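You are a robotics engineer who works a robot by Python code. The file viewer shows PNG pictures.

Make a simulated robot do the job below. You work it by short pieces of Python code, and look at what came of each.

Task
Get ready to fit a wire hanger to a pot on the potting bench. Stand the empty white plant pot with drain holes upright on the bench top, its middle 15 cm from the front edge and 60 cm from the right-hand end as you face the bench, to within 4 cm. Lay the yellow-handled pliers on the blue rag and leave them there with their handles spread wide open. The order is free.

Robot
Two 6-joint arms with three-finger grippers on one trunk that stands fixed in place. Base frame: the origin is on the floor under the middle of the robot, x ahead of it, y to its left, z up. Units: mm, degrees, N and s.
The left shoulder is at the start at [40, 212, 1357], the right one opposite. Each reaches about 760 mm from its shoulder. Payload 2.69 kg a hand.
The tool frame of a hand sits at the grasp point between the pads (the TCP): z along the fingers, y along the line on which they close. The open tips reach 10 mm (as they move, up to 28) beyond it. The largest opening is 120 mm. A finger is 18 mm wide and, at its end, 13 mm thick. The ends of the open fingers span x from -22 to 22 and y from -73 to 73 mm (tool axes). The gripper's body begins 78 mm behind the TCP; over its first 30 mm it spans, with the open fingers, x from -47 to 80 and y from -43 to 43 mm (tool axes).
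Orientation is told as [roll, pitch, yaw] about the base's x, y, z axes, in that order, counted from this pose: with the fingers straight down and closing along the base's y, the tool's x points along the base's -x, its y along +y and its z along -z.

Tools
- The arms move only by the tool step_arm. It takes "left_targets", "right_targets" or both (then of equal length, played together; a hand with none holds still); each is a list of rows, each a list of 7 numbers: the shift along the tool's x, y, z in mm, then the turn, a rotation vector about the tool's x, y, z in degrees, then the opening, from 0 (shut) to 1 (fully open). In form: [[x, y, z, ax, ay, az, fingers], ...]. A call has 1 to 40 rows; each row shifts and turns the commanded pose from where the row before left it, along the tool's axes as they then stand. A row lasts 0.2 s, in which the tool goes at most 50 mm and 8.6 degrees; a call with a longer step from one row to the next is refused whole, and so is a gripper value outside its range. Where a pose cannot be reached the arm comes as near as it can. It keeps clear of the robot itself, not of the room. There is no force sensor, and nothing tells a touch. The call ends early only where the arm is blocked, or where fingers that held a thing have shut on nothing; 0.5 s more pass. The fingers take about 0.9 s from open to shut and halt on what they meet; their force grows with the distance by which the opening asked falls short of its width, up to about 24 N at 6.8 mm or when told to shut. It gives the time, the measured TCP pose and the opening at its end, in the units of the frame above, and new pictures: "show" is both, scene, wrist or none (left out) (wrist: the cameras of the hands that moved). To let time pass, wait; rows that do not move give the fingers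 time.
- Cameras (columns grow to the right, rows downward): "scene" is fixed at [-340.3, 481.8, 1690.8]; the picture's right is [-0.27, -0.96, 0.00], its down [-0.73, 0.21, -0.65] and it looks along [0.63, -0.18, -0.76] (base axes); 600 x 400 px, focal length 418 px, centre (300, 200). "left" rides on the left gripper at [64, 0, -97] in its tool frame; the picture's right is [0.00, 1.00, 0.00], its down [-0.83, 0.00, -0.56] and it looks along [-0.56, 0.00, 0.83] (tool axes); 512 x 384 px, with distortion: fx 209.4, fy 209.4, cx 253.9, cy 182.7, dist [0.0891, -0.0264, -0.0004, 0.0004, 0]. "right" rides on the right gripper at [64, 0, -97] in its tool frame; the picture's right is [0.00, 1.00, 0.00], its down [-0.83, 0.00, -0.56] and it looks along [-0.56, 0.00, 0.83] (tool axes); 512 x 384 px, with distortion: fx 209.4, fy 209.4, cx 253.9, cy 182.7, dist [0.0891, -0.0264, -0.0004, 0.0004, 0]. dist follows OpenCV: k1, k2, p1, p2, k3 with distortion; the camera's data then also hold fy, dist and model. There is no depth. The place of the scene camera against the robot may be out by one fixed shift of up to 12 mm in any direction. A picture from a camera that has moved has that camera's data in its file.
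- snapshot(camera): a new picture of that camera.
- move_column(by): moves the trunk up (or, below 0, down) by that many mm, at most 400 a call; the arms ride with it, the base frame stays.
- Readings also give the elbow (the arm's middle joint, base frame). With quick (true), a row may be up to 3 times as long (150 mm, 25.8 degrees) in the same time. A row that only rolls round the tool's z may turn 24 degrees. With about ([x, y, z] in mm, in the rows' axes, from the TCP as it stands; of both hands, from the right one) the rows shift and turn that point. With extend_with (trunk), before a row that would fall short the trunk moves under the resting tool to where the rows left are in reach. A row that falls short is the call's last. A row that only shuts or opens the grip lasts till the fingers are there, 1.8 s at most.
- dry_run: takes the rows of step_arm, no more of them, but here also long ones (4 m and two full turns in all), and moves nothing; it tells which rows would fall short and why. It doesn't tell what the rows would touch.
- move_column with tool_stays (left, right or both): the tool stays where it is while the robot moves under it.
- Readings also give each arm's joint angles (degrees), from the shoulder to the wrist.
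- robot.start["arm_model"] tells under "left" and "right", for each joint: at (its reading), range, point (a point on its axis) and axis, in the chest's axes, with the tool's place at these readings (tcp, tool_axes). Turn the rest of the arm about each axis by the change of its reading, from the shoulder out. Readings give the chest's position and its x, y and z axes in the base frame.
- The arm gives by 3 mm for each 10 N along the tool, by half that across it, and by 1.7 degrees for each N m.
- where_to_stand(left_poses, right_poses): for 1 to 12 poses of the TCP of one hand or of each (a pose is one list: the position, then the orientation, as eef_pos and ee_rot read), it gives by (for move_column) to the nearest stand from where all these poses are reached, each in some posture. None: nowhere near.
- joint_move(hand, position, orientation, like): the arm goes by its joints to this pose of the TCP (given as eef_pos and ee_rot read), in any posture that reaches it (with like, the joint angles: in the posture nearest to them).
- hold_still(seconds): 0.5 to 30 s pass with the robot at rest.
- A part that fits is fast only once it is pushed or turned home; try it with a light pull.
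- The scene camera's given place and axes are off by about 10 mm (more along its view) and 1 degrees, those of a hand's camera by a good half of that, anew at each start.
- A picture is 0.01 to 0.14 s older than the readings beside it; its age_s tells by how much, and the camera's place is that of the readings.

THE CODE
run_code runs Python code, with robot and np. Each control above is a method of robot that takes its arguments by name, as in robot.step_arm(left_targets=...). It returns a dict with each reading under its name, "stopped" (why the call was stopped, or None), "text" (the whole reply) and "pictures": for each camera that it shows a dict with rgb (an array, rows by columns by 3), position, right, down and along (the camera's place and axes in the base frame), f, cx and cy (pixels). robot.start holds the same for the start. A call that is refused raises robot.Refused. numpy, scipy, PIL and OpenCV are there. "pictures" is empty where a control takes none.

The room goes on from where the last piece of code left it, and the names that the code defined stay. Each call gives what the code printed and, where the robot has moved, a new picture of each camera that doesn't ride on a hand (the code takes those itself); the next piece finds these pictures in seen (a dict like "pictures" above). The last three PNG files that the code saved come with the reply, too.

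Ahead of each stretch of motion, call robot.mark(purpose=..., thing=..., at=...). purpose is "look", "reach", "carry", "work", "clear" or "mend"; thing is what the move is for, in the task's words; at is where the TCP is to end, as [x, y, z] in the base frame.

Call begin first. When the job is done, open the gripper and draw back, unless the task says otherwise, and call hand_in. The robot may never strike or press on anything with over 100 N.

Request:
begin()

```text
The code runs in /workdir/runs/start0.
t: 0.0
left_eef_pos: [300.5, 311.4, 1096.4]
left_ee_rot: [0.0, 0.0, 0.0]
left_opening: 119.9
left_joint angles: [-37.9, 142.4, 0.0, 129.8, 100.1, -29.3, 53.0]
left_elbow: [205.2, 389.8, 1524.5]
right_eef_pos: [552.5, -212.2, 1136.1]
right_ee_rot: [0.0, 0.0, 0.1]
right_opening: 120.2
right_joint angles: [69.5, 0.0, 0.0, 45.6, 0.0, -115.2, 0.0]
right_elbow: [324.4, -212.3, 1281.0]
trunk travel left (down, up): [-484.0, 14.0]
chest position: [0.7, 0.5, 1356.5]
chest axes: [[1.0, 0.0, -0.0002], [0.0, 1.0, -0.0001], [0.0002, 0.0001, 1.0]]
at 0 s; pictures: scene
```

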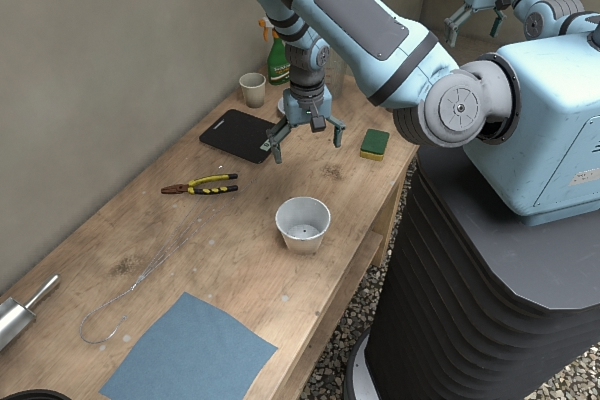

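```python
from PIL import Image
import json
print(robot.start.keys())
print(robot.start['text'])
print(robot.start['arm_model'])
P={}
for c in ['scene','left','right']:
    r=robot.snapshot(camera=c)
    p=r['pictures'][c]; P[c]=p
    print(c,{k:v for k,v in p.items() if k!='rgb'})
    im=Image.fromarray(p['rgb']); im=im.resize((im.width*2,im.height*2),Image.LANCZOS); im.save(c+'0.png')
```

```text
dict_keys(['stopped', 'text', 't', 'left_eef_pos', 'left_ee_rot', 'left_opening', 'left_joint angles', 'left_elbow', 'right_eef_pos', 'right_ee_rot', 'right_opening', 'right_joint angles', 'right_elbow', 'trunk travel left (down, up)', 'chest position', 'chest axes', 'pictures', 'arm_model'])
t: 0.0
left_eef_pos: [300.5, 311.4, 1096.4]
left_ee_rot: [0.0, 0.0, 0.0]
left_opening: 119.9
left_joint angles: [-37.9, 142.4, 0.0, 129.8, 100.1, -29.3, 53.0]
left_elbow: [205.2, 389.8, 1524.5]
right_eef_pos: [552.5, -212.2, 1136.1]
right_ee_rot: [0.0, 0.0, 0.1]
right_opening: 120.2
right_joint angles: [69.5, 0.0, 0.0, 45.6, 0.0, -115.2, 0.0]
right_elbow: [324.4, -212.3, 1281.0]
trunk travel left (down, up): [-484.0, 14.0]
chest position: [0.7, 0.5, 1356.5]
chest axes: [[1.0, 0.0, -0.0002], [0.0, 1.0, -0.0001], [0.0002, 0.0001, 1.0]]
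{'left': {'at': [-37.94, 142.37, 0.0, 129.79, 100.14, -29.26, 53.05], 'range': [[-66.0, 170.0], [-23.0, 147.0], [0.0, 0.0], [2.0, 144.0], [-164.0, 164.0], [-115.0, 115.0], [-172.0, 172.0]], 'point': [[39.7, 147.2, 0.1], [39.7, 211.9, 0.1], [82.5, 265.6, 55.1], [204.3, 390.9, 166.2], [251.2, 374.0, 102.0], [299.0, 310.6, -39.7], [299.1, 310.6, -94.7]], 'axis': [[0.0, -1.0, -0.0001], [0.7888, 0.0001, -0.6147], [0.0, 0.0, 0.0], [-0.3753, 0.792, -0.4816], [-0.2946, 0.3907, 0.8721], [-0.799, -0.6013, -0.0006], [-0.0008, 0.0001, 1.0]], 'slides': [False, False, False, False, False, False, False], 'tcp': [299.2, 310.5, -260.1], 'tool_axes': [[-1.0, -0.0001, -0.0008], [-0.0001, 1.0, -0.0001], [0.0008, -0.0001, -1.0]]}, 'right': {'at': [69.55, 0.0, 0.0, 45.6, -0.01, -115.17, -0.01], 'range': [[-66.0, 170.0], [-23.0, 147.0], [0.0, 0.0], [2.0, 144.0], [-164.0, 164.0], [-115.0, 115.0], [-172.0, 172.0]], 'point': [[39.7, -147.5, 0.1], [39.7, -212.2, 0.1], [122.1, -212.2, -30.6], [324.1, -212.2, -76.3], [405.1, -212.2, -68.9], [552.1, -212.2, 0.1], [552.1, -212.2, -54.9]], 'axis': [[0.0, -1.0, -0.0001], [-0.3493, 0.0001, -0.937], [0.0, 0.0, 0.0], [0.0, -1.0, -0.0001], [0.9052, 0.0, 0.4251], [0.0, -1.0, 0.0], [-0.0002, 0.0, -1.0]], 'slides': [False, False, False, False, False, False, False], 'tcp': [552.0, -212.2, -220.3], 'tool_axes': [[-1.0, -0.0001, 0.0002], [-0.0001, 1.0, 0.0], [-0.0002, 0.0, -1.0]]}}
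scene {'position': array([-340.3,  481.8, 1690.8]), 'right': array([-0.2715, -0.9624,  0.    ]), 'down': array([-0.7298,  0.2059, -0.6519]), 'along': array([ 0.6274, -0.177 , -0.7583]), 'f': 417.8, 'cx': 300.0, 'cy': 200.0, 'age_s': 0.049}
left {'position': array([ 234.4,  311.4, 1192.6]), 'right': array([4.1e-03, 1.0e+00, 3.0e-04]), 'down': array([ 0.8314, -0.0036,  0.5557]), 'along': array([ 0.5557, -0.0021, -0.8314]), 'f': 209.4, 'cx': 253.9, 'cy': 182.7, 'fy': 209.4, 'dist': array([ 0.0891, -0.0264, -0.0004,  0.0004,  0.    ]), 'model': 'radial', 'age_s': 0.044}
right {'position': array([ 488.3, -212.9, 1232.9]), 'right': array([-0.0054,  1.    ,  0.0011]), 'down': array([0.8316, 0.0039, 0.5554]), 'along': array([ 0.5554,  0.0038, -0.8316]), 'f': 209.4, 'cx': 253.9, 'cy': 182.7, 'fy': 209.4, 'dist': array([ 0.0891, -0.0264, -0.0004,  0.0004,  0.    ]), 'model': 'radial', 'age_s': 0.043}
at 0 s; pictures: scene0.png, left0.png, right0.png
```

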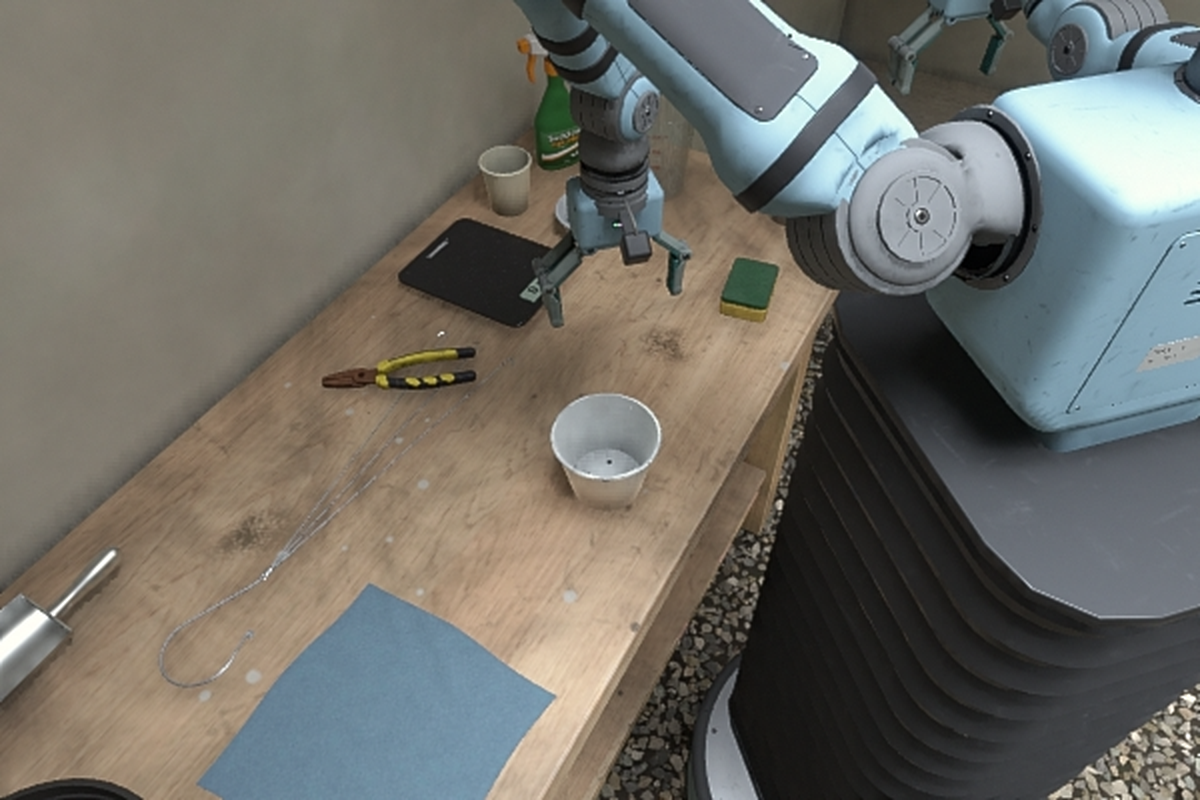

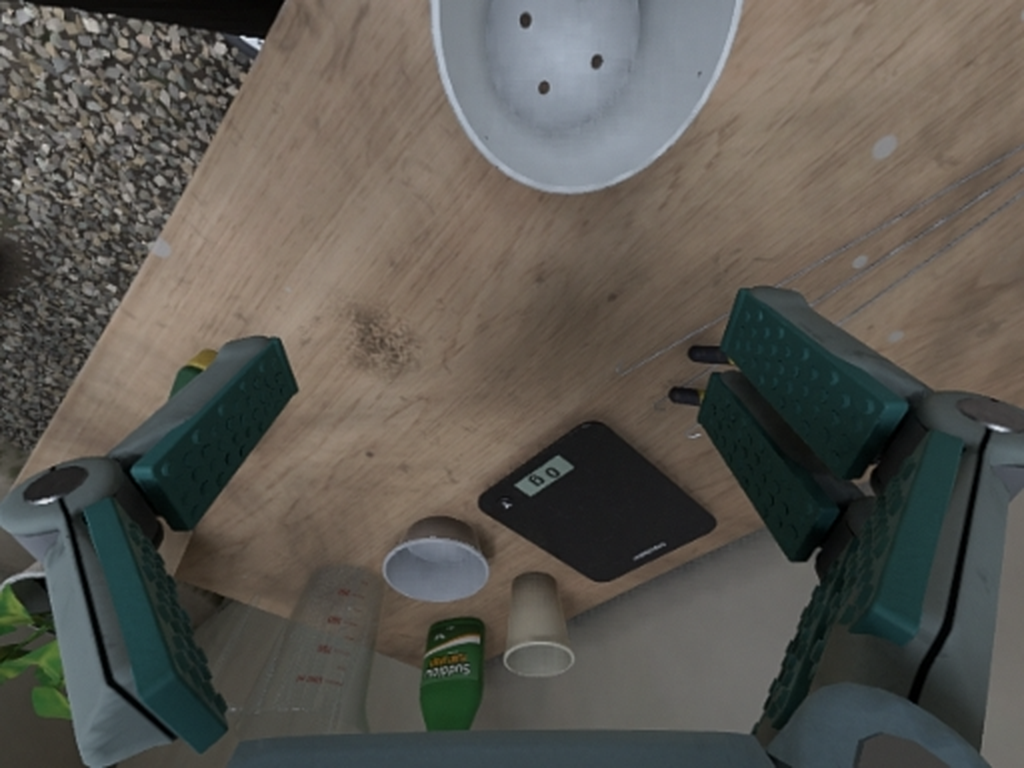

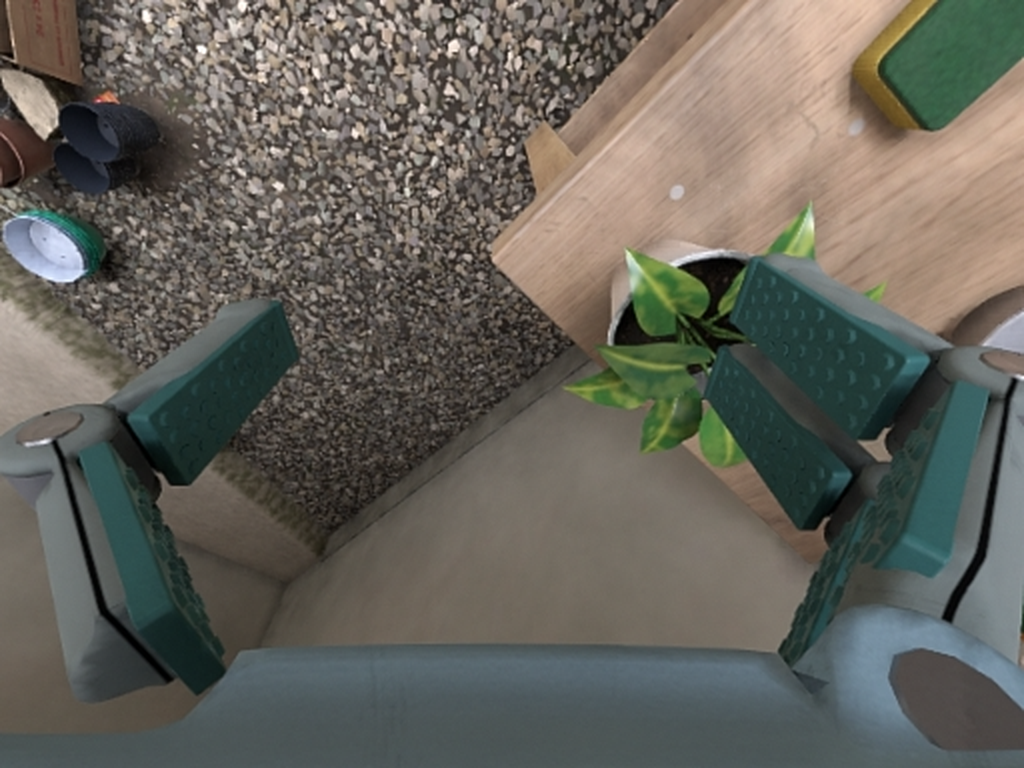

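```python
import cv2
from scipy.spatial.transform import Rotation as Rot
def ray(p,u,v):
    if 'dist' in p:
        K=np.array([[p['f'],0,p['cx']],[0,p['fy'],p['cy']],[0,0,1]])
        x,y=cv2.undistortPointsIter(np.array([[[u,v]]],float),K,np.array(p['dist']),None,None,(3,100,1e-9))[0,0]
    else: x,y=(u-p['cx'])/p['f'],(v-p['cy'])/p['f']
    d=x*np.array(p['right'])+y*np.array(p['down'])+np.array(p['along'])
    return np.array(p['position']),d/np.linalg.norm(d)
def onz(p,u,v,z):
    o,d=ray(p,u,v); return o+d*(z-o[2])/d[2]
def proj(p,X):
    X=np.atleast_2d(X)-p['position']
    c=np.stack([X@p['right'],X@p['down'],X@p['along']],1)
    x,y=c[:,0]/c[:,2],c[:,1]/c[:,2]
    if 'dist' in p:
        k1,k2,p1,p2,k3=p['dist']; r2=x*x+y*y; s=1+k1*r2+k2*r2*r2
        x,y=x*s+2*p1*x*y+p2*(r2+2*x*x), y*s+p1*(r2+2*y*y)+2*p2*x*y
    return np.stack([p['cx']+p['f']*x,p['cy']+p['f']*y],1)
def tri(rs):
    A=np.zeros((3,3));b=np.zeros(3)
    for o,d in rs:
        M=np.eye(3)-np.outer(d,d);A+=M;b+=M@o
    X=np.linalg.solve(A,b)
    return X,[round(float(np.linalg.norm(np.cross(X-o,d))),1) for o,d in rs]
def avg(c,n=6):
    ps=[robot.snapshot(camera=c)['pictures'][c] for i in range(n)]
    p=dict(ps[-1]); p['rgb']=np.mean([q['rgb'].astype(float) for q in ps],0).round().astype(np.uint8); return p
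from PIL import ImageDraw
def crop(p,box,s,name,grid=10,pts=None,gain=1):
    x0,y0,x1,y1=box
    a=np.clip(p['rgb'].astype(float)*gain,0,255).astype(np.uint8)
    im=Image.fromarray(a).crop(box).resize(((x1-x0)*s,(y1-y0)*s),Image.BICUBIC)
    d=ImageDraw.Draw(im)
    if grid:
        for x in range(-(-x0//grid)*grid,x1,grid):
            X=(x-x0+.5)*s; d.line([X,0,X,6],fill='red'); d.text((X-8,8),str(x),fill='red')
        for y in range(-(-y0//grid)*grid,y1,grid):
            Y=(y-y0+.5)*s; d.line([0,Y,6,Y],fill='red'); d.text((8,Y-5),str(y),fill='red')
    if pts is not None:
        for u,v in pts:
            X=(u-x0+.5)*s;Y=(v-y0+.5)*s; d.ellipse([X-2,Y-2,X+2,Y+2],fill='magenta')
    im.save(name)
for c in P: P[c]=avg(c)
P0=dict(P)
crop(P['scene'],(140,90,300,240),7,'a.png')
crop(P['scene'],(260,100,440,320),5,'b.png')
crop(P['left'],(0,0,512,384),3,'c.png',grid=20,gain=1.3)
```

```text
at 0 s; pictures: a.png, b.png, c.png
```

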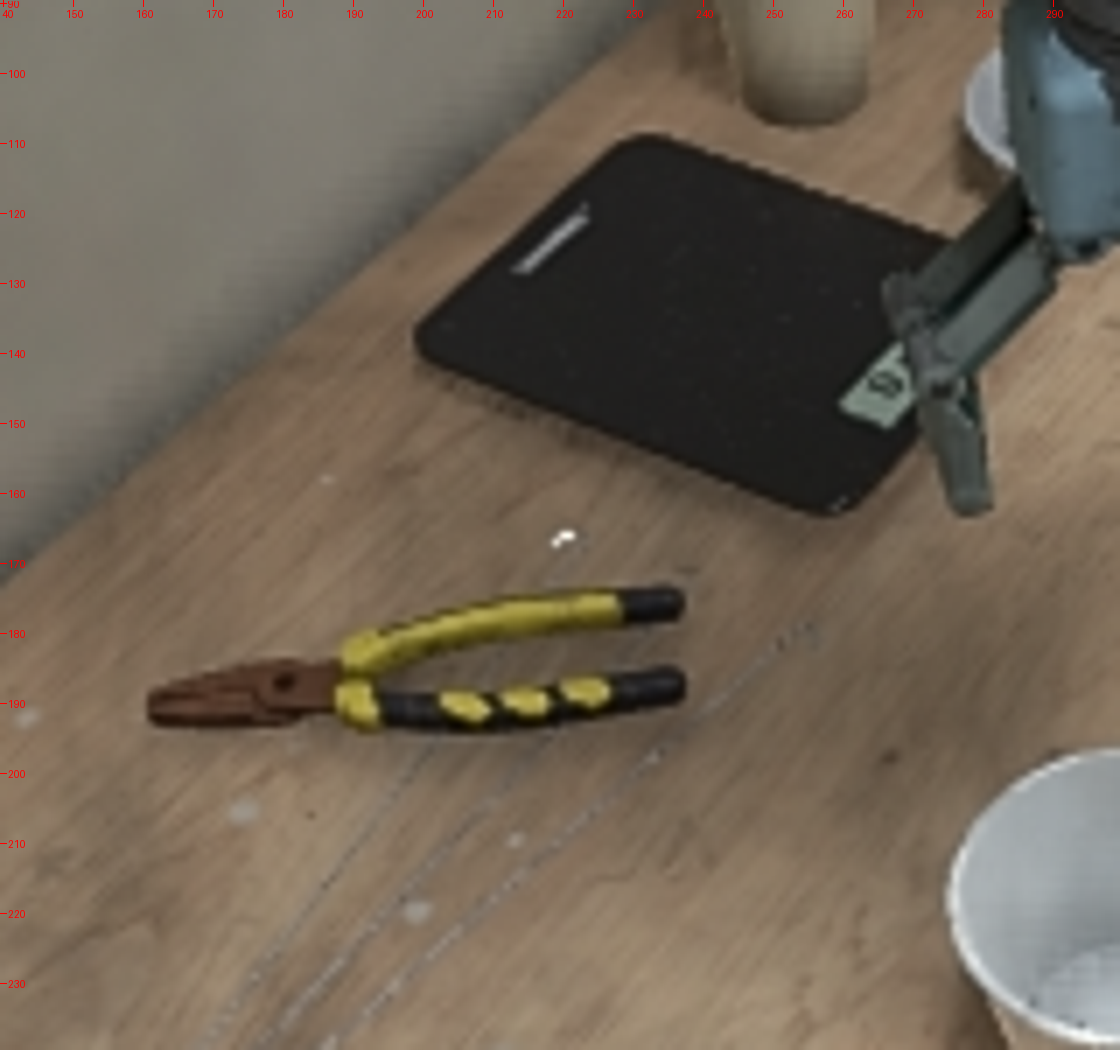

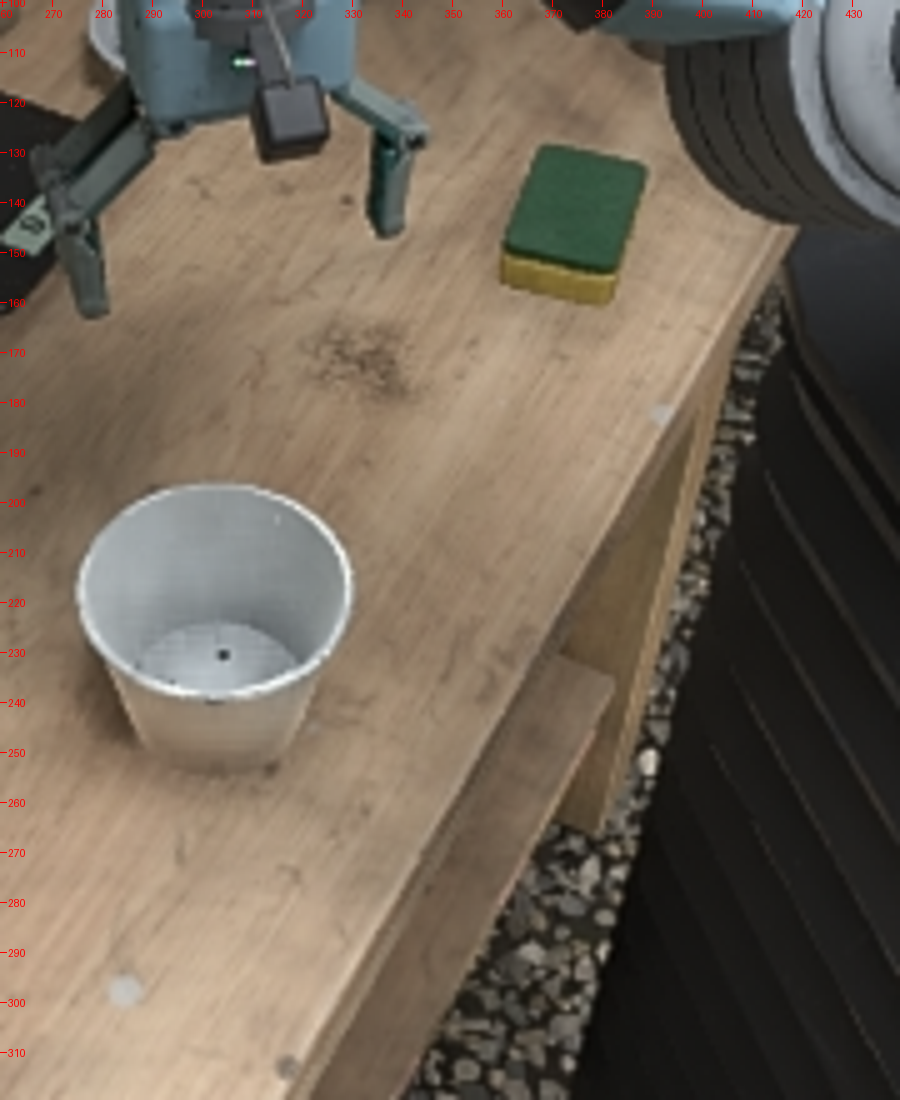

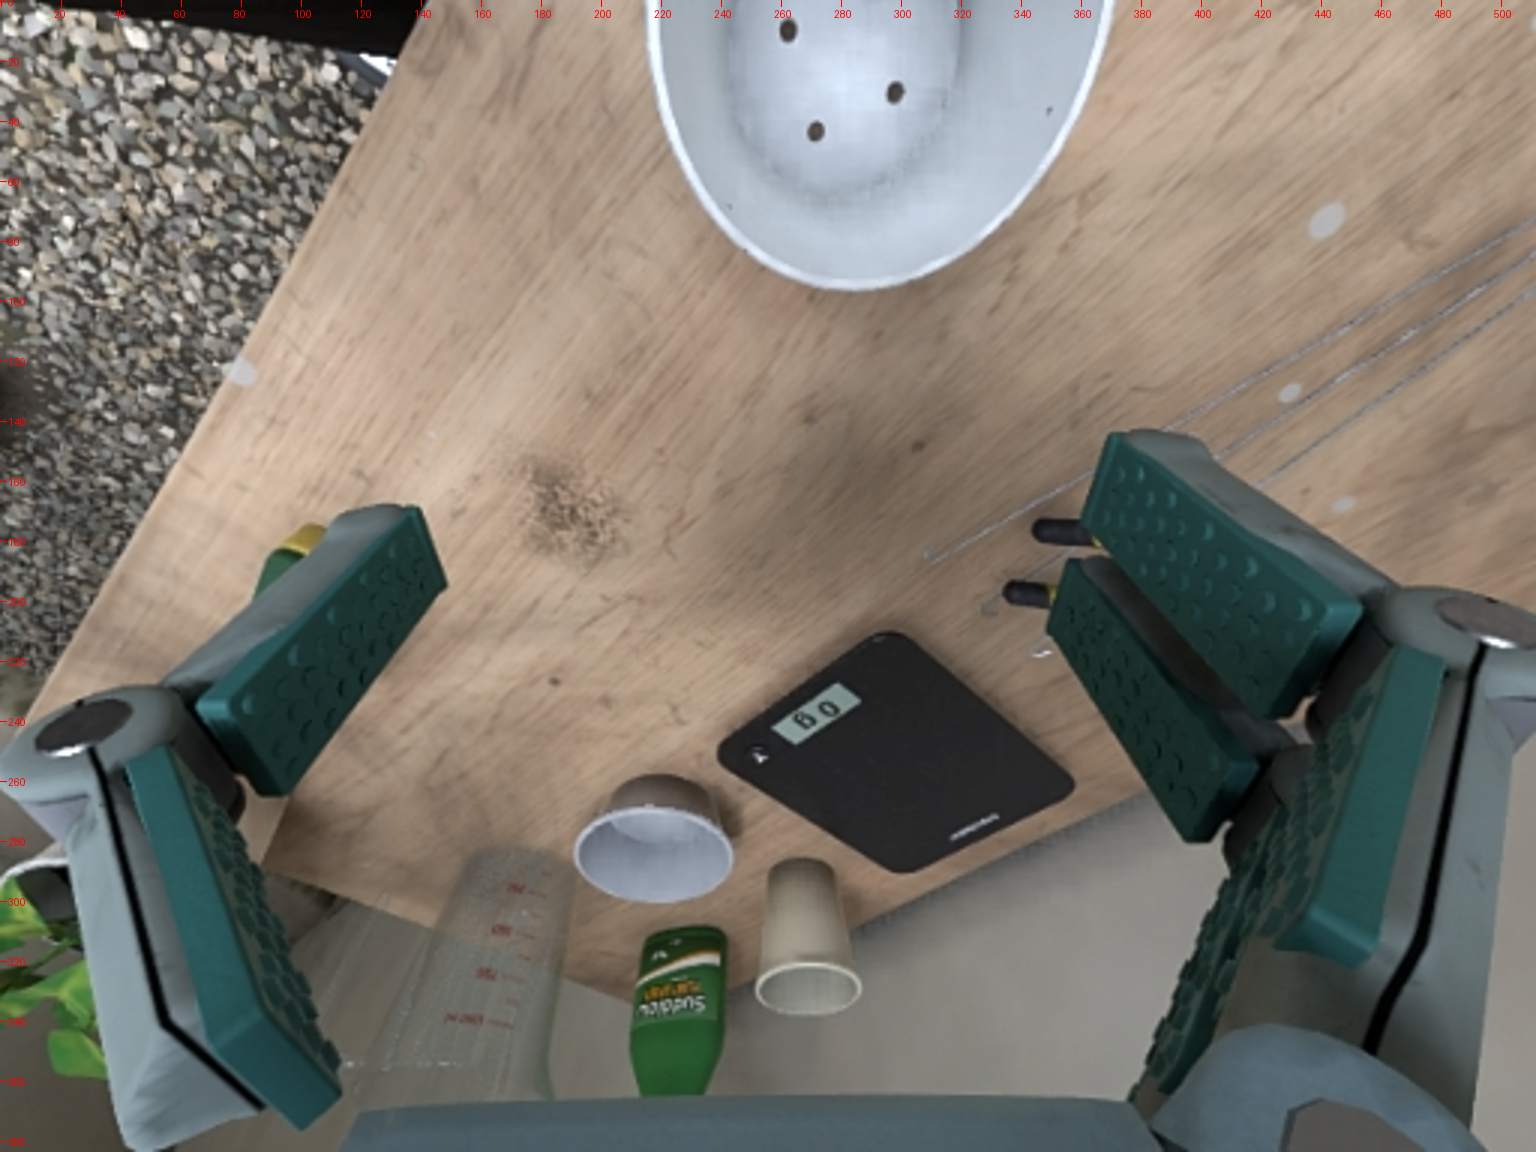

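```python
S,L,R=P['scene'],P['left'],P['right']
pairs={'edge':((392,182.3),(79.7,123.5)),'knot':((329,139.6),(184.5,226.7)),'knot2':((266.6,197.7),(305.7,148.3)),'sp1':((199,219.8),(429.7,130.5)),'sp2':((211.3,242.3),(441.8,73)),'sp3':((174.2,205.5),(447.5,167.7)),'hole':((304.3,230.4),(271.5,43.3))}
for k,(a,b) in pairs.items():
    X,e=tri([ray(S,*a),ray(L,*b)]); print(k,X.round(1),e)
crop(R,(200,0,512,300),4,'a.png',grid=20)
crop(S,(0,230,330,400),4,'b.png',grid=20)
```

```text
edge [354.6  21.4 839. ] [3.1, 3.1]
knot [925.3  -2.8 512.9] [0.8, 0.8]
knot2 [361.3 381.6 893.7] [11.6, 11.6]
sp1 [339.  552.7 890.5] [9.8, 9.8]
sp2 [268.  535.3 885.7] [11.0, 11.0]
sp3 [398.6 605.1 893. ] [8.6, 8.6]
hole [235.2 321.2 886.7] [12.0, 12.0]
at 0 s; pictures: a.png, b.png
```

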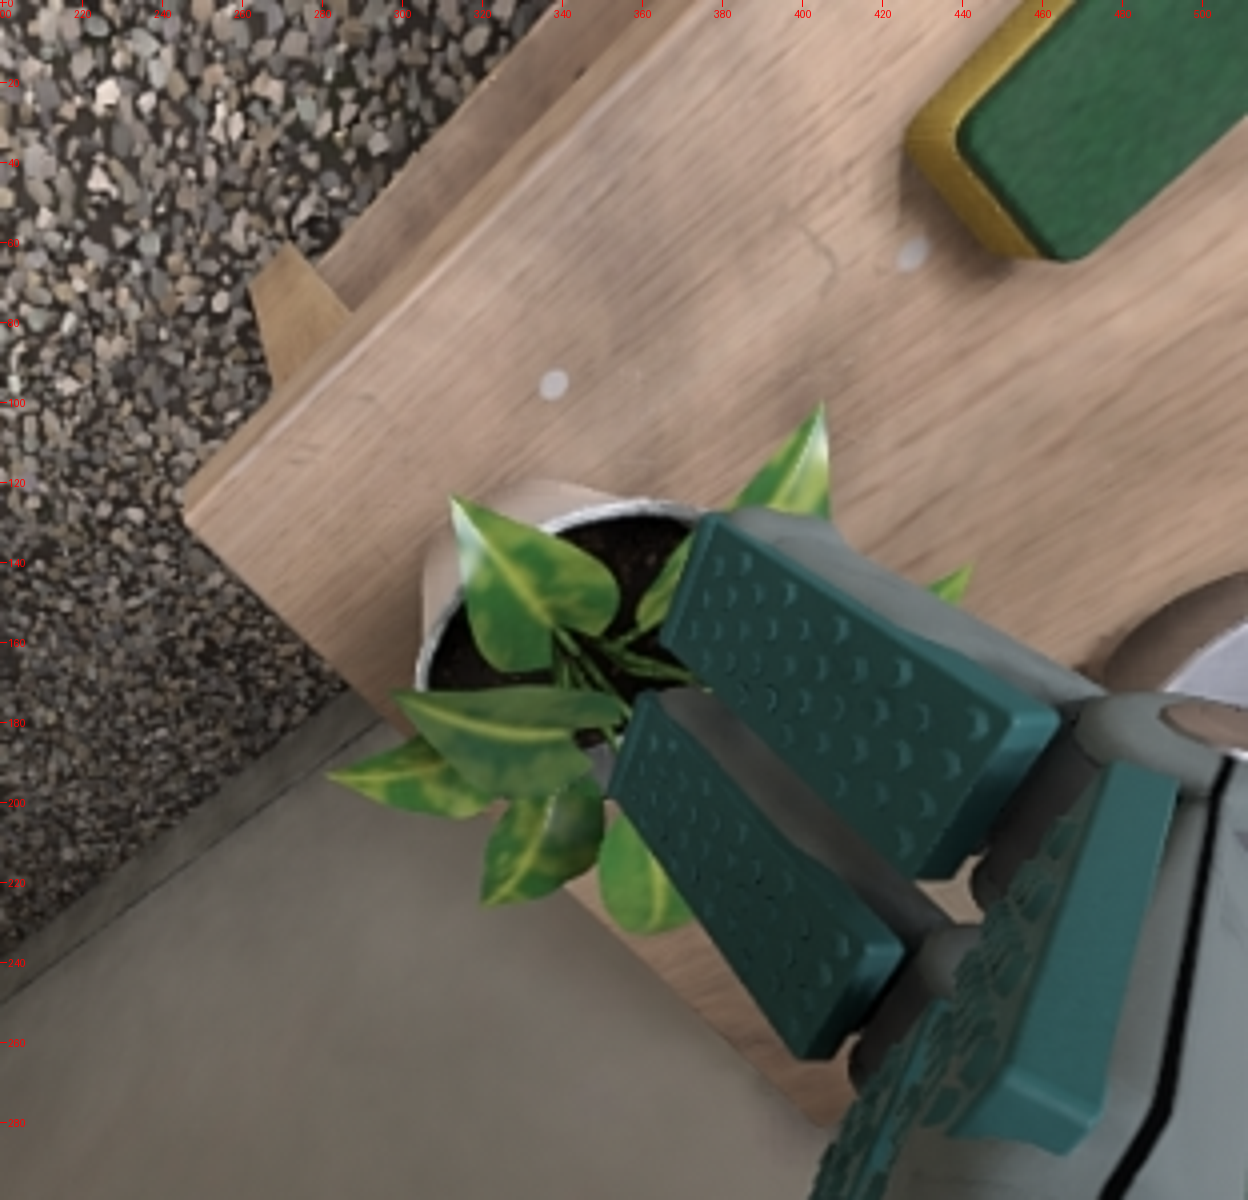

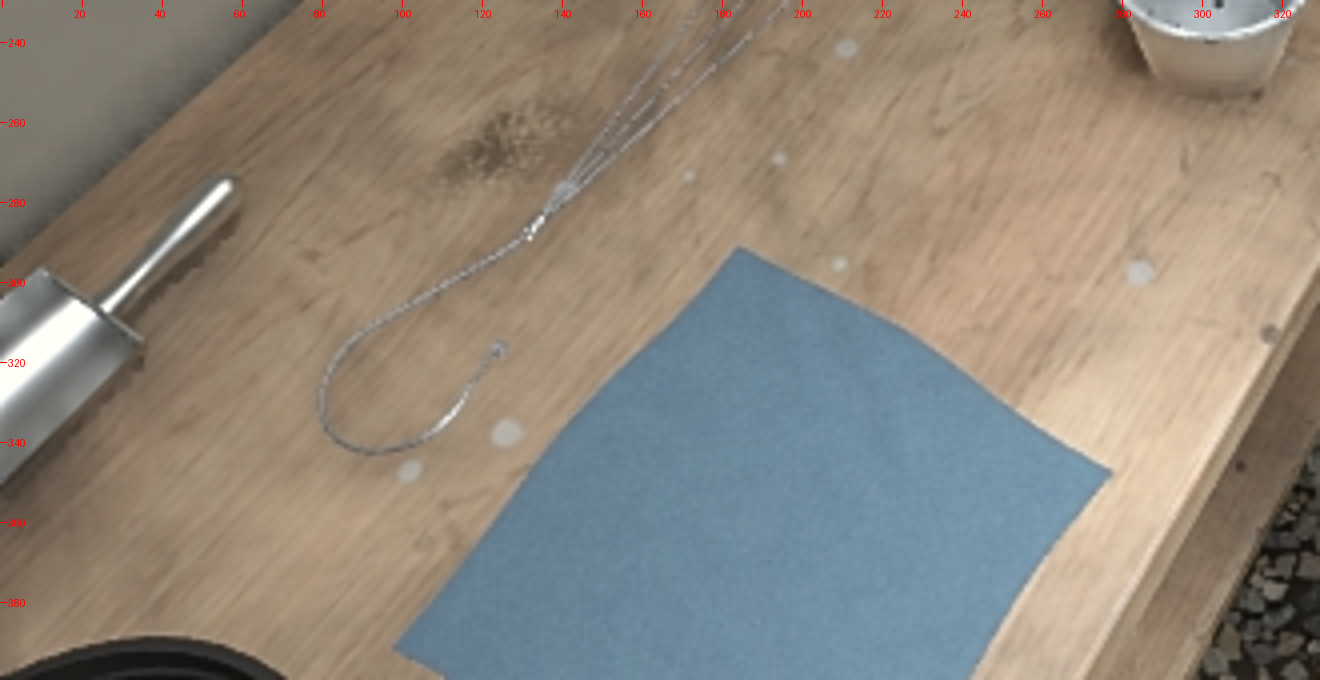

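```python
tips=[]
for x0,x1,y0,y1 in [(-22,-4,60,73),(4,22,60,73),(-9,9,-73,-60)]:
    for x in (x0,x1):
        for y in (y0,y1): tips.append([300.5+x,311.4+y,1086.4])
tips=np.array(tips)
crop(S,(255,100,355,180),10,'a.png',pts=proj(S,tips))
crop(L,(100,120,420,280),4,'b.png',pts=proj(L,tips),grid=20,gain=1.5)
tipsR=tips-[300.5,311.4,1096.4]+[552.5,-212.2,1136.1]
crop(S,(430,0,530,60),10,'c.png',pts=proj(S,tipsR),gain=1.5)
print(proj(L,tips).round(1)); print(proj(S,tips).round(1)); print(proj(S,tipsR).round(1))
```

```text
[[368.7 139.6]
 [394.8 139.1]
 [358.8 169.4]
 [382.6 169.2]
 [355.1 181.1]
 [377.9 181. ]
 [347.6 204.5]
 [368.7 204.5]
 [123.4 162.4]
 [147.5 162.5]
 [134.  188.7]
 [156.2 188.6]]
[[270.2 161.3]
 [264.1 162.4]
 [268.3 155.5]
 [262.2 156.7]
 [267.4 153. ]
 [261.4 154.1]
 [265.5 147.4]
 [259.6 148.6]
 [329.2 145.5]
 [323.4 146.6]
 [326.6 140.1]
 [320.9 141.2]]
[[443.7  47. ]
 [439.2  47.7]
 [440.3  43.6]
 [435.9  44.3]
 [438.9  42.1]
 [434.4  42.8]
 [435.6  38.8]
 [431.2  39.4]
 [486.1  37.6]
 [481.8  38.3]
 [482.4  34.3]
 [478.2  35. ]]
at 0 s; pictures: a.png, b.png, c.png
```

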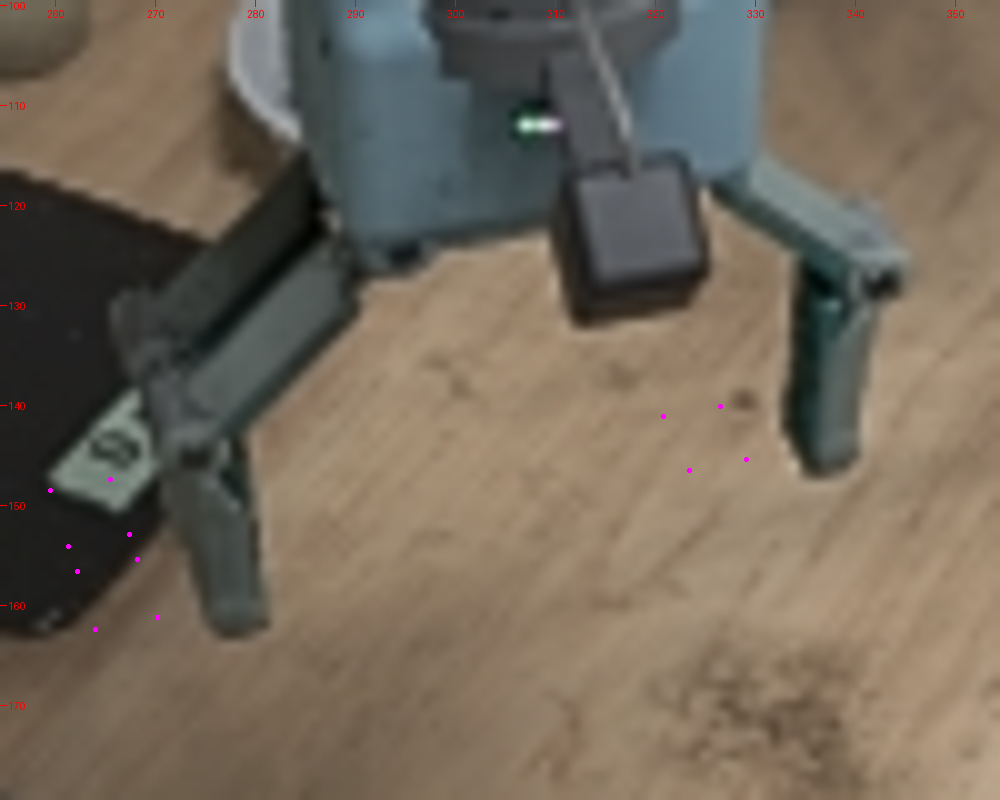

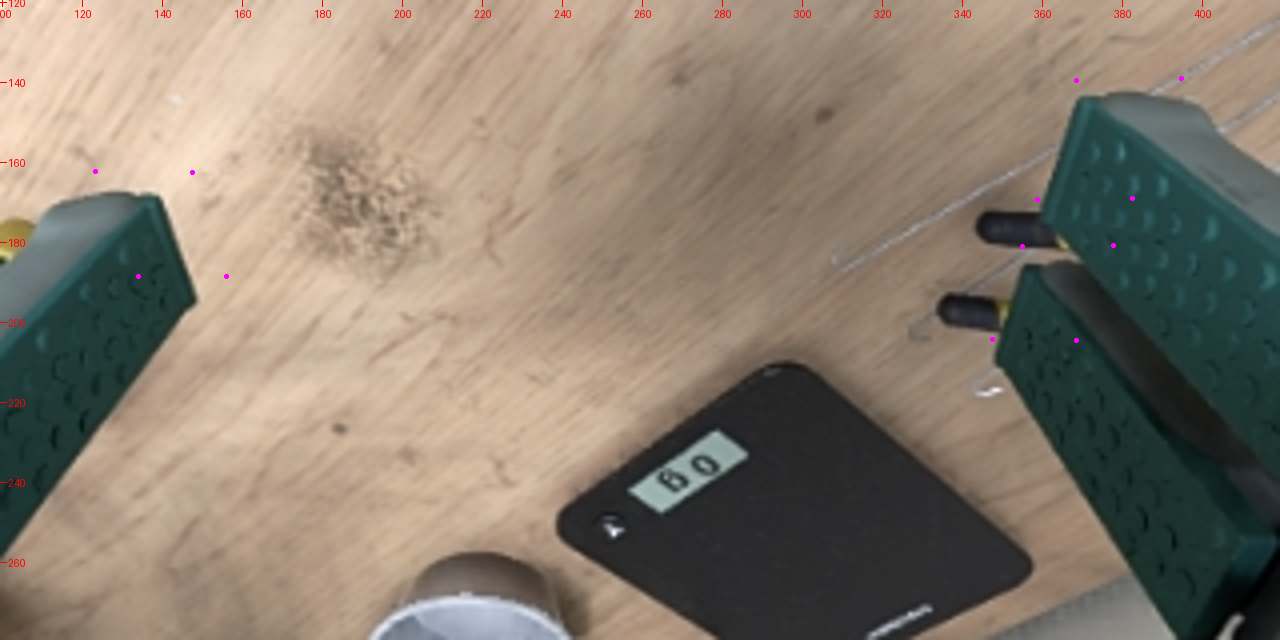

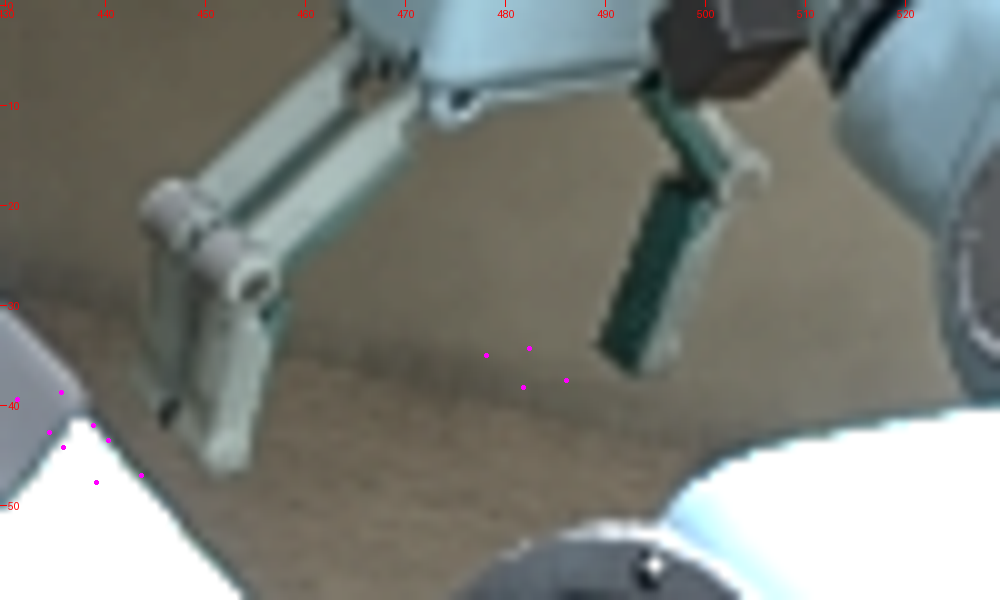

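```python
from scipy.optimize import least_squares
def corr(p,q):
    # q: shift (cam axes, mm) and turn (cam axes, deg)
    M=np.stack([p['right'],p['down'],p['along']],1)
    U,_,Vt=np.linalg.svd(M); M=U@Vt
    o=dict(p); o['position']=np.array(p['position'])+M@q[:3]
    M2=M@Rot.from_rotvec(np.radians(q[3:6])).as_matrix()
    o['right'],o['down'],o['along']=M2.T
    return o
TL=np.array([300.5,311.4,1096.4]);TR=np.array([552.5,-212.2,1136.1])
padpts=np.array([[-22,60,-10],[-4,60,-10],[4,60,-10],[22,60,-10],[-9,-60,-10],[9,-60,-10]],float)
padL=np.array([(369,144),(359.5,175),(355,186),(348.5,210),(138.5,168.5),(148.3,194.5)])
padR=np.array([(374.8,128),(365,159),(359,172.5),(351.5,196.5),(139.7,150.3),(149.3,176.7)])
Sk=[(TL+[-22,66.5,-10],(278,162.6)),(TL+[-9,-66.5,-10],(337.3,146.6)),(TR+[-22,66.5,-10],(452.2,46.6)),(TR+[-9,-60,-10],(493,37.2)),(TR+[9,-60,-10],(489.3,34))]
pl=[pairs[k] for k in ['edge','knot','knot2','sp1','sp2','sp3']]+[((220,166.5),(346.5,217))]
def res(x):
    s,l,r=corr(S,x[:6]),corr(L,x[6:12]),corr(R,x[12:18]); z=x[18]; dz=x[19]
    out=[x[:3]/12,x[3:6]/1,x[6:9]/4,x[9:12]/.5,x[12:15]/4,x[15:18]/.5,[dz/2]]
    for a,b in pl:
        X=onz(l,*b,z); out.append((proj(s,X)[0]-a)/.5)
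    for X,u in Sk: out.append((proj(s,X)[0]-u)/.8)
    out.append(((proj(l,TL+padpts+[0,0,dz])-padL)/2).ravel()); out.append(((proj(r,TR+padpts+[0,0,dz])-padR)/2).ravel())
    return np.concatenate(out)
x0=np.zeros(20);x0[18]=880
sol=least_squares(res,x0); x=sol.x; print(x.round(2),sol.cost); print(np.sqrt(np.diag(np.linalg.inv(sol.jac.T@sol.jac))).round(2)); print(sol.fun.round(1))
qS,qL,qR,Z=x[:6],x[6:12],x[12:18],x[18]
s,l,r=corr(S,qS),corr(L,qL),corr(R,qR)
def ortho(p,z,box=(-200,1000,-400,1100),mm=1.0):
    x0,x1,y0,y1=box
    xs=np.arange(x1,x0,-mm); ys=np.arange(y1,y0,-mm)
    Y,X=np.meshgrid(ys,xs); Pt=np.stack([X.ravel(),Y.ravel(),np.full(X.size,z)],1)
    uv=proj(p,Pt); c=(Pt-p['position']); dd=c@p['along']
    bad=(dd<=0)|(np.hypot(c@p['right'],c@p['down'])>1.6*dd); uv[bad]=-10
    uv=uv.reshape(*X.shape,2).astype(np.float32)
    return cv2.remap(p['rgb'],uv[...,0],uv[...,1],cv2.INTER_CUBIC)
def saveortho(a,name,box=(-200,1000,-400,1100),mm=1.0,g=100,pts=None,gain=1):
    x0,x1,y0,y1=box; im=Image.fromarray(np.clip(a*float(gain),0,255).astype(np.uint8)); d=ImageDraw.Draw(im)
    for x in range(-(-int(x0)//g)*g,int(x1)+1,g):
        d.text((2,(x1-x)/mm-5),'x%d'%x,fill='red')
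        for y in range(-(-int(y0)//g)*g,int(y1)+1,g):
            u,v=(y1-y)/mm,(x1-x)/mm; d.line([u-3,v,u+3,v],fill='red'); d.line([u,v-3,u,v+3],fill='red')
    for y in range(-(-int(y0)//g)*g,int(y1)+1,g): d.text(((y1-y)/mm-10,4),'y%d'%y,fill='red')
    if pts is not None:
        for q in pts:
            u,v=(y1-q[1])/mm,(x1-q[0])/mm; d.ellipse([u-2,v-2,u+2,v+2],fill='magenta')
    im.save(name)
saveortho(ortho(s,Z),'a.png')
a=ortho(l,Z);b=ortho(r,Z); a[:,1080:]=b[:,1080:]
saveortho(a,'b.png')
```

```text
[-1.0430e+01  7.3000e-01  4.2000e+00  2.0000e-01 -8.4000e-01  2.1000e-01
  1.3600e+00 -2.5400e+00  4.2500e+00  2.2000e-01  3.0000e-01  1.8000e-01
  3.8000e-01  3.7000e+00  5.1900e+00 -1.7000e-01  3.0000e-02 -1.1000e-01
  8.7652e+02  6.0000e-01] 5.4507213700310535
[5.47 5.31 6.32 0.34 0.33 0.17 0.83 1.21 1.36 0.33 0.25 0.2  1.29 1.31
 1.41 0.48 0.47 0.33 3.34 1.41]
[-0.9  0.1  0.3  0.2 -0.8  0.2  0.3 -0.6  1.1  0.4  0.6  0.4  0.1  0.9
  1.3 -0.3  0.1 -0.2  0.3  0.2 -0.2 -0.1 -0.3 -0.2  0.1 -0.   0.1 -0.5
 -0.6  0.   0.5  0.4  0.1  0.1  0.3  0.   0.1  0.   0.2  0.   0.  -0.1
  0.   0.2  0.  -0.2 -0.2  0.1  0.3 -0.4  0.2  0.2 -0.2  0.1  0.2  0.2
 -0.5 -0.6  0.3  0.2 -0.2 -0.4  0.4  0.3 -0.3  0.3  0.8]
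at 0 s; pictures: a.png, b.png
```

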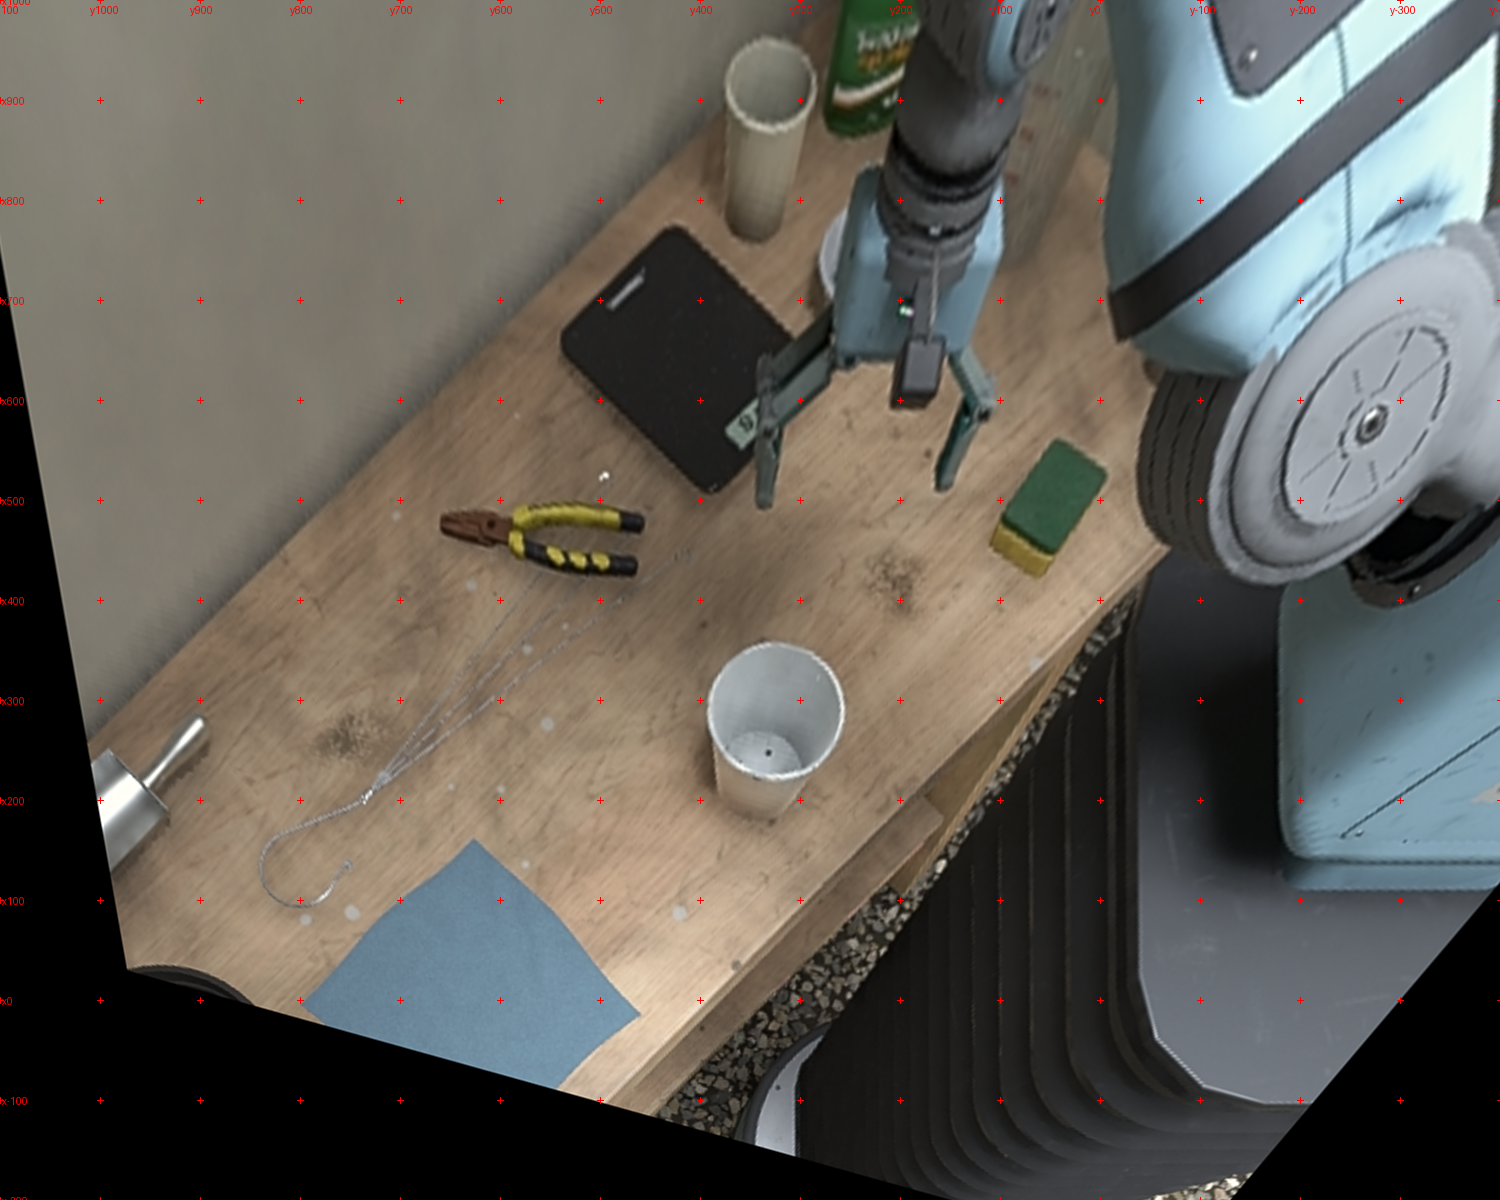

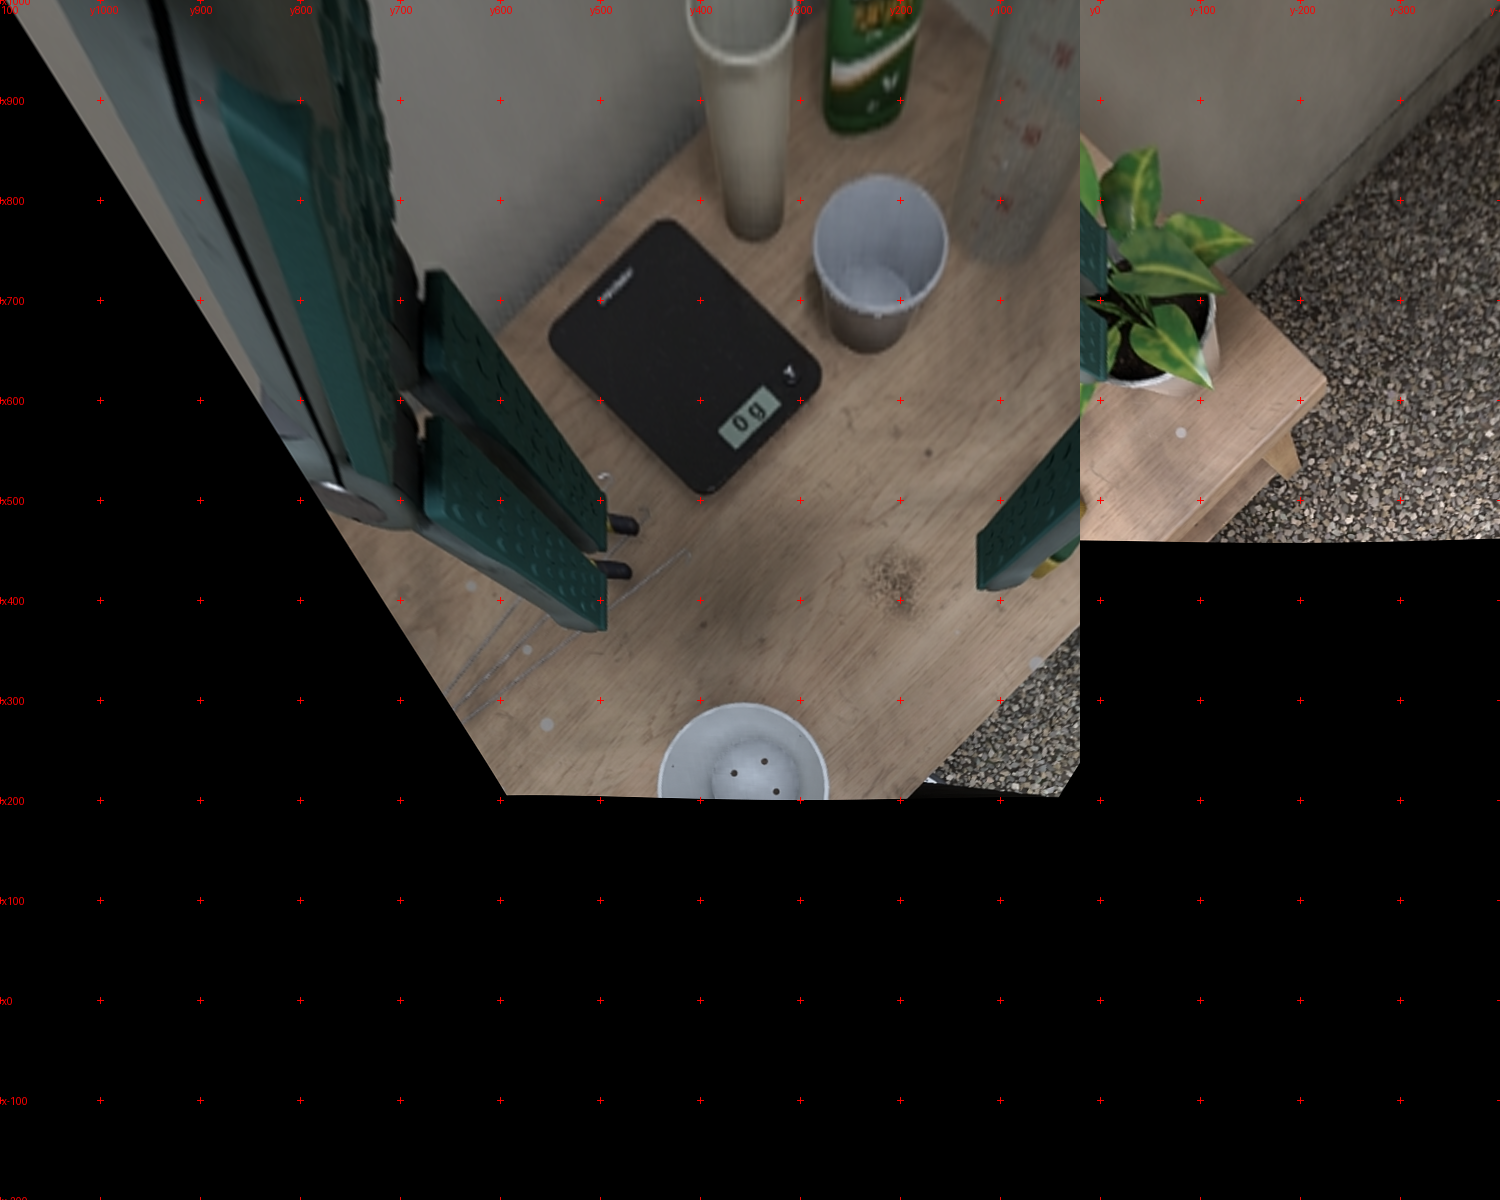

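```python
from scipy.ndimage import map_coordinates, gaussian_filter
def circ(c,r,z,n=72):
    t=np.linspace(0,2*np.pi,n,endpoint=False); return np.stack([c[0]+r*np.cos(t),c[1]+r*np.sin(t),np.full(n,z)],1)
rimL=[(215.3,5),(217.5,30),(224,53),(238,76),(260,92),(284,96.5),(310,91),(335,73),(355,47),(367,20)]
rimS=[(275.2,218),(330.3,217.5),(303,196.2),(302,239.3),(283,203),(322.5,202.5),(283,233),(322,233)]
def rr(v):
    return [np.hypot(*(onz(l,*u,v[3])[:2]-v[:2]))-v[2] for u in rimL]+[np.hypot(*(onz(s,*u,v[3])[:2]-v[:2]))-v[2] for u in rimS]
so=least_squares(rr,[220,343,60,970]); pot=so.x; print(pot.round(1),np.round(so.fun,1))
crop(S,(265,185,345,265),12,'a.png',pts=np.vstack([proj(s,circ(pot,pot[2],pot[3])),proj(s,circ(pot,43,Z))]))
crop(L,(200,0,390,110),6,'b.png',pts=np.vstack([proj(l,circ(pot,pot[2],pot[3])),proj(l,circ(pot,43,Z))]))
crop(L,(180,245,260,310),12,'c.png',gain=1.6)
fe=[onz(r,245.5,129,Z),onz(r,300,70.5,Z),onz(r,362,5,Z),onz(l,139.5,5,Z),onz(l,73.5,124,Z),onz(l,17,225,Z),onz(s,270,399,Z),onz(s,319,315,Z)]
print(np.round(fe,1))
re=[onz(r,245.5,129,Z),onz(r,286,171,Z),onz(r,342,223,Z),onz(r,403,280,Z),onz(l,88,289,Z),onz(l,143,308,Z),onz(l,208,332,Z)]
print(np.round(re,1))
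```

```text
[219.  343.5  60.7 968.2] [-1.1 -0.5  0.3  0.7  0.3 -0.3  0.3  0.3  0.7  0.9 -0.8  0.5 -0.4 -0.1
 -1.2  0.4 -0.3  0.2]
[[ 620.5 -226.   876.5]
 [ 533.1 -144.4  876.5]
 [ 463.6  -77.4  876.5]
 [ 206.2  189.3  876.5]
 [ 338.    55.6  876.5]
 [ 533.6 -135.3  876.5]
 [-102.3  495.2  876.5]
 [  29.6  361.5  876.5]]
[[ 620.5 -226.   876.5]
 [ 704.2 -147.9  876.5]
 [ 842.3   -7.7  876.5]
 [1054.8  205.1  876.5]
 [ 752.4  -96.7  876.5]
 [ 851.2    7.9  876.5]
 [1002.9  167.4  876.5]]
at 0 s; pictures: a.png, b.png, c.png
```

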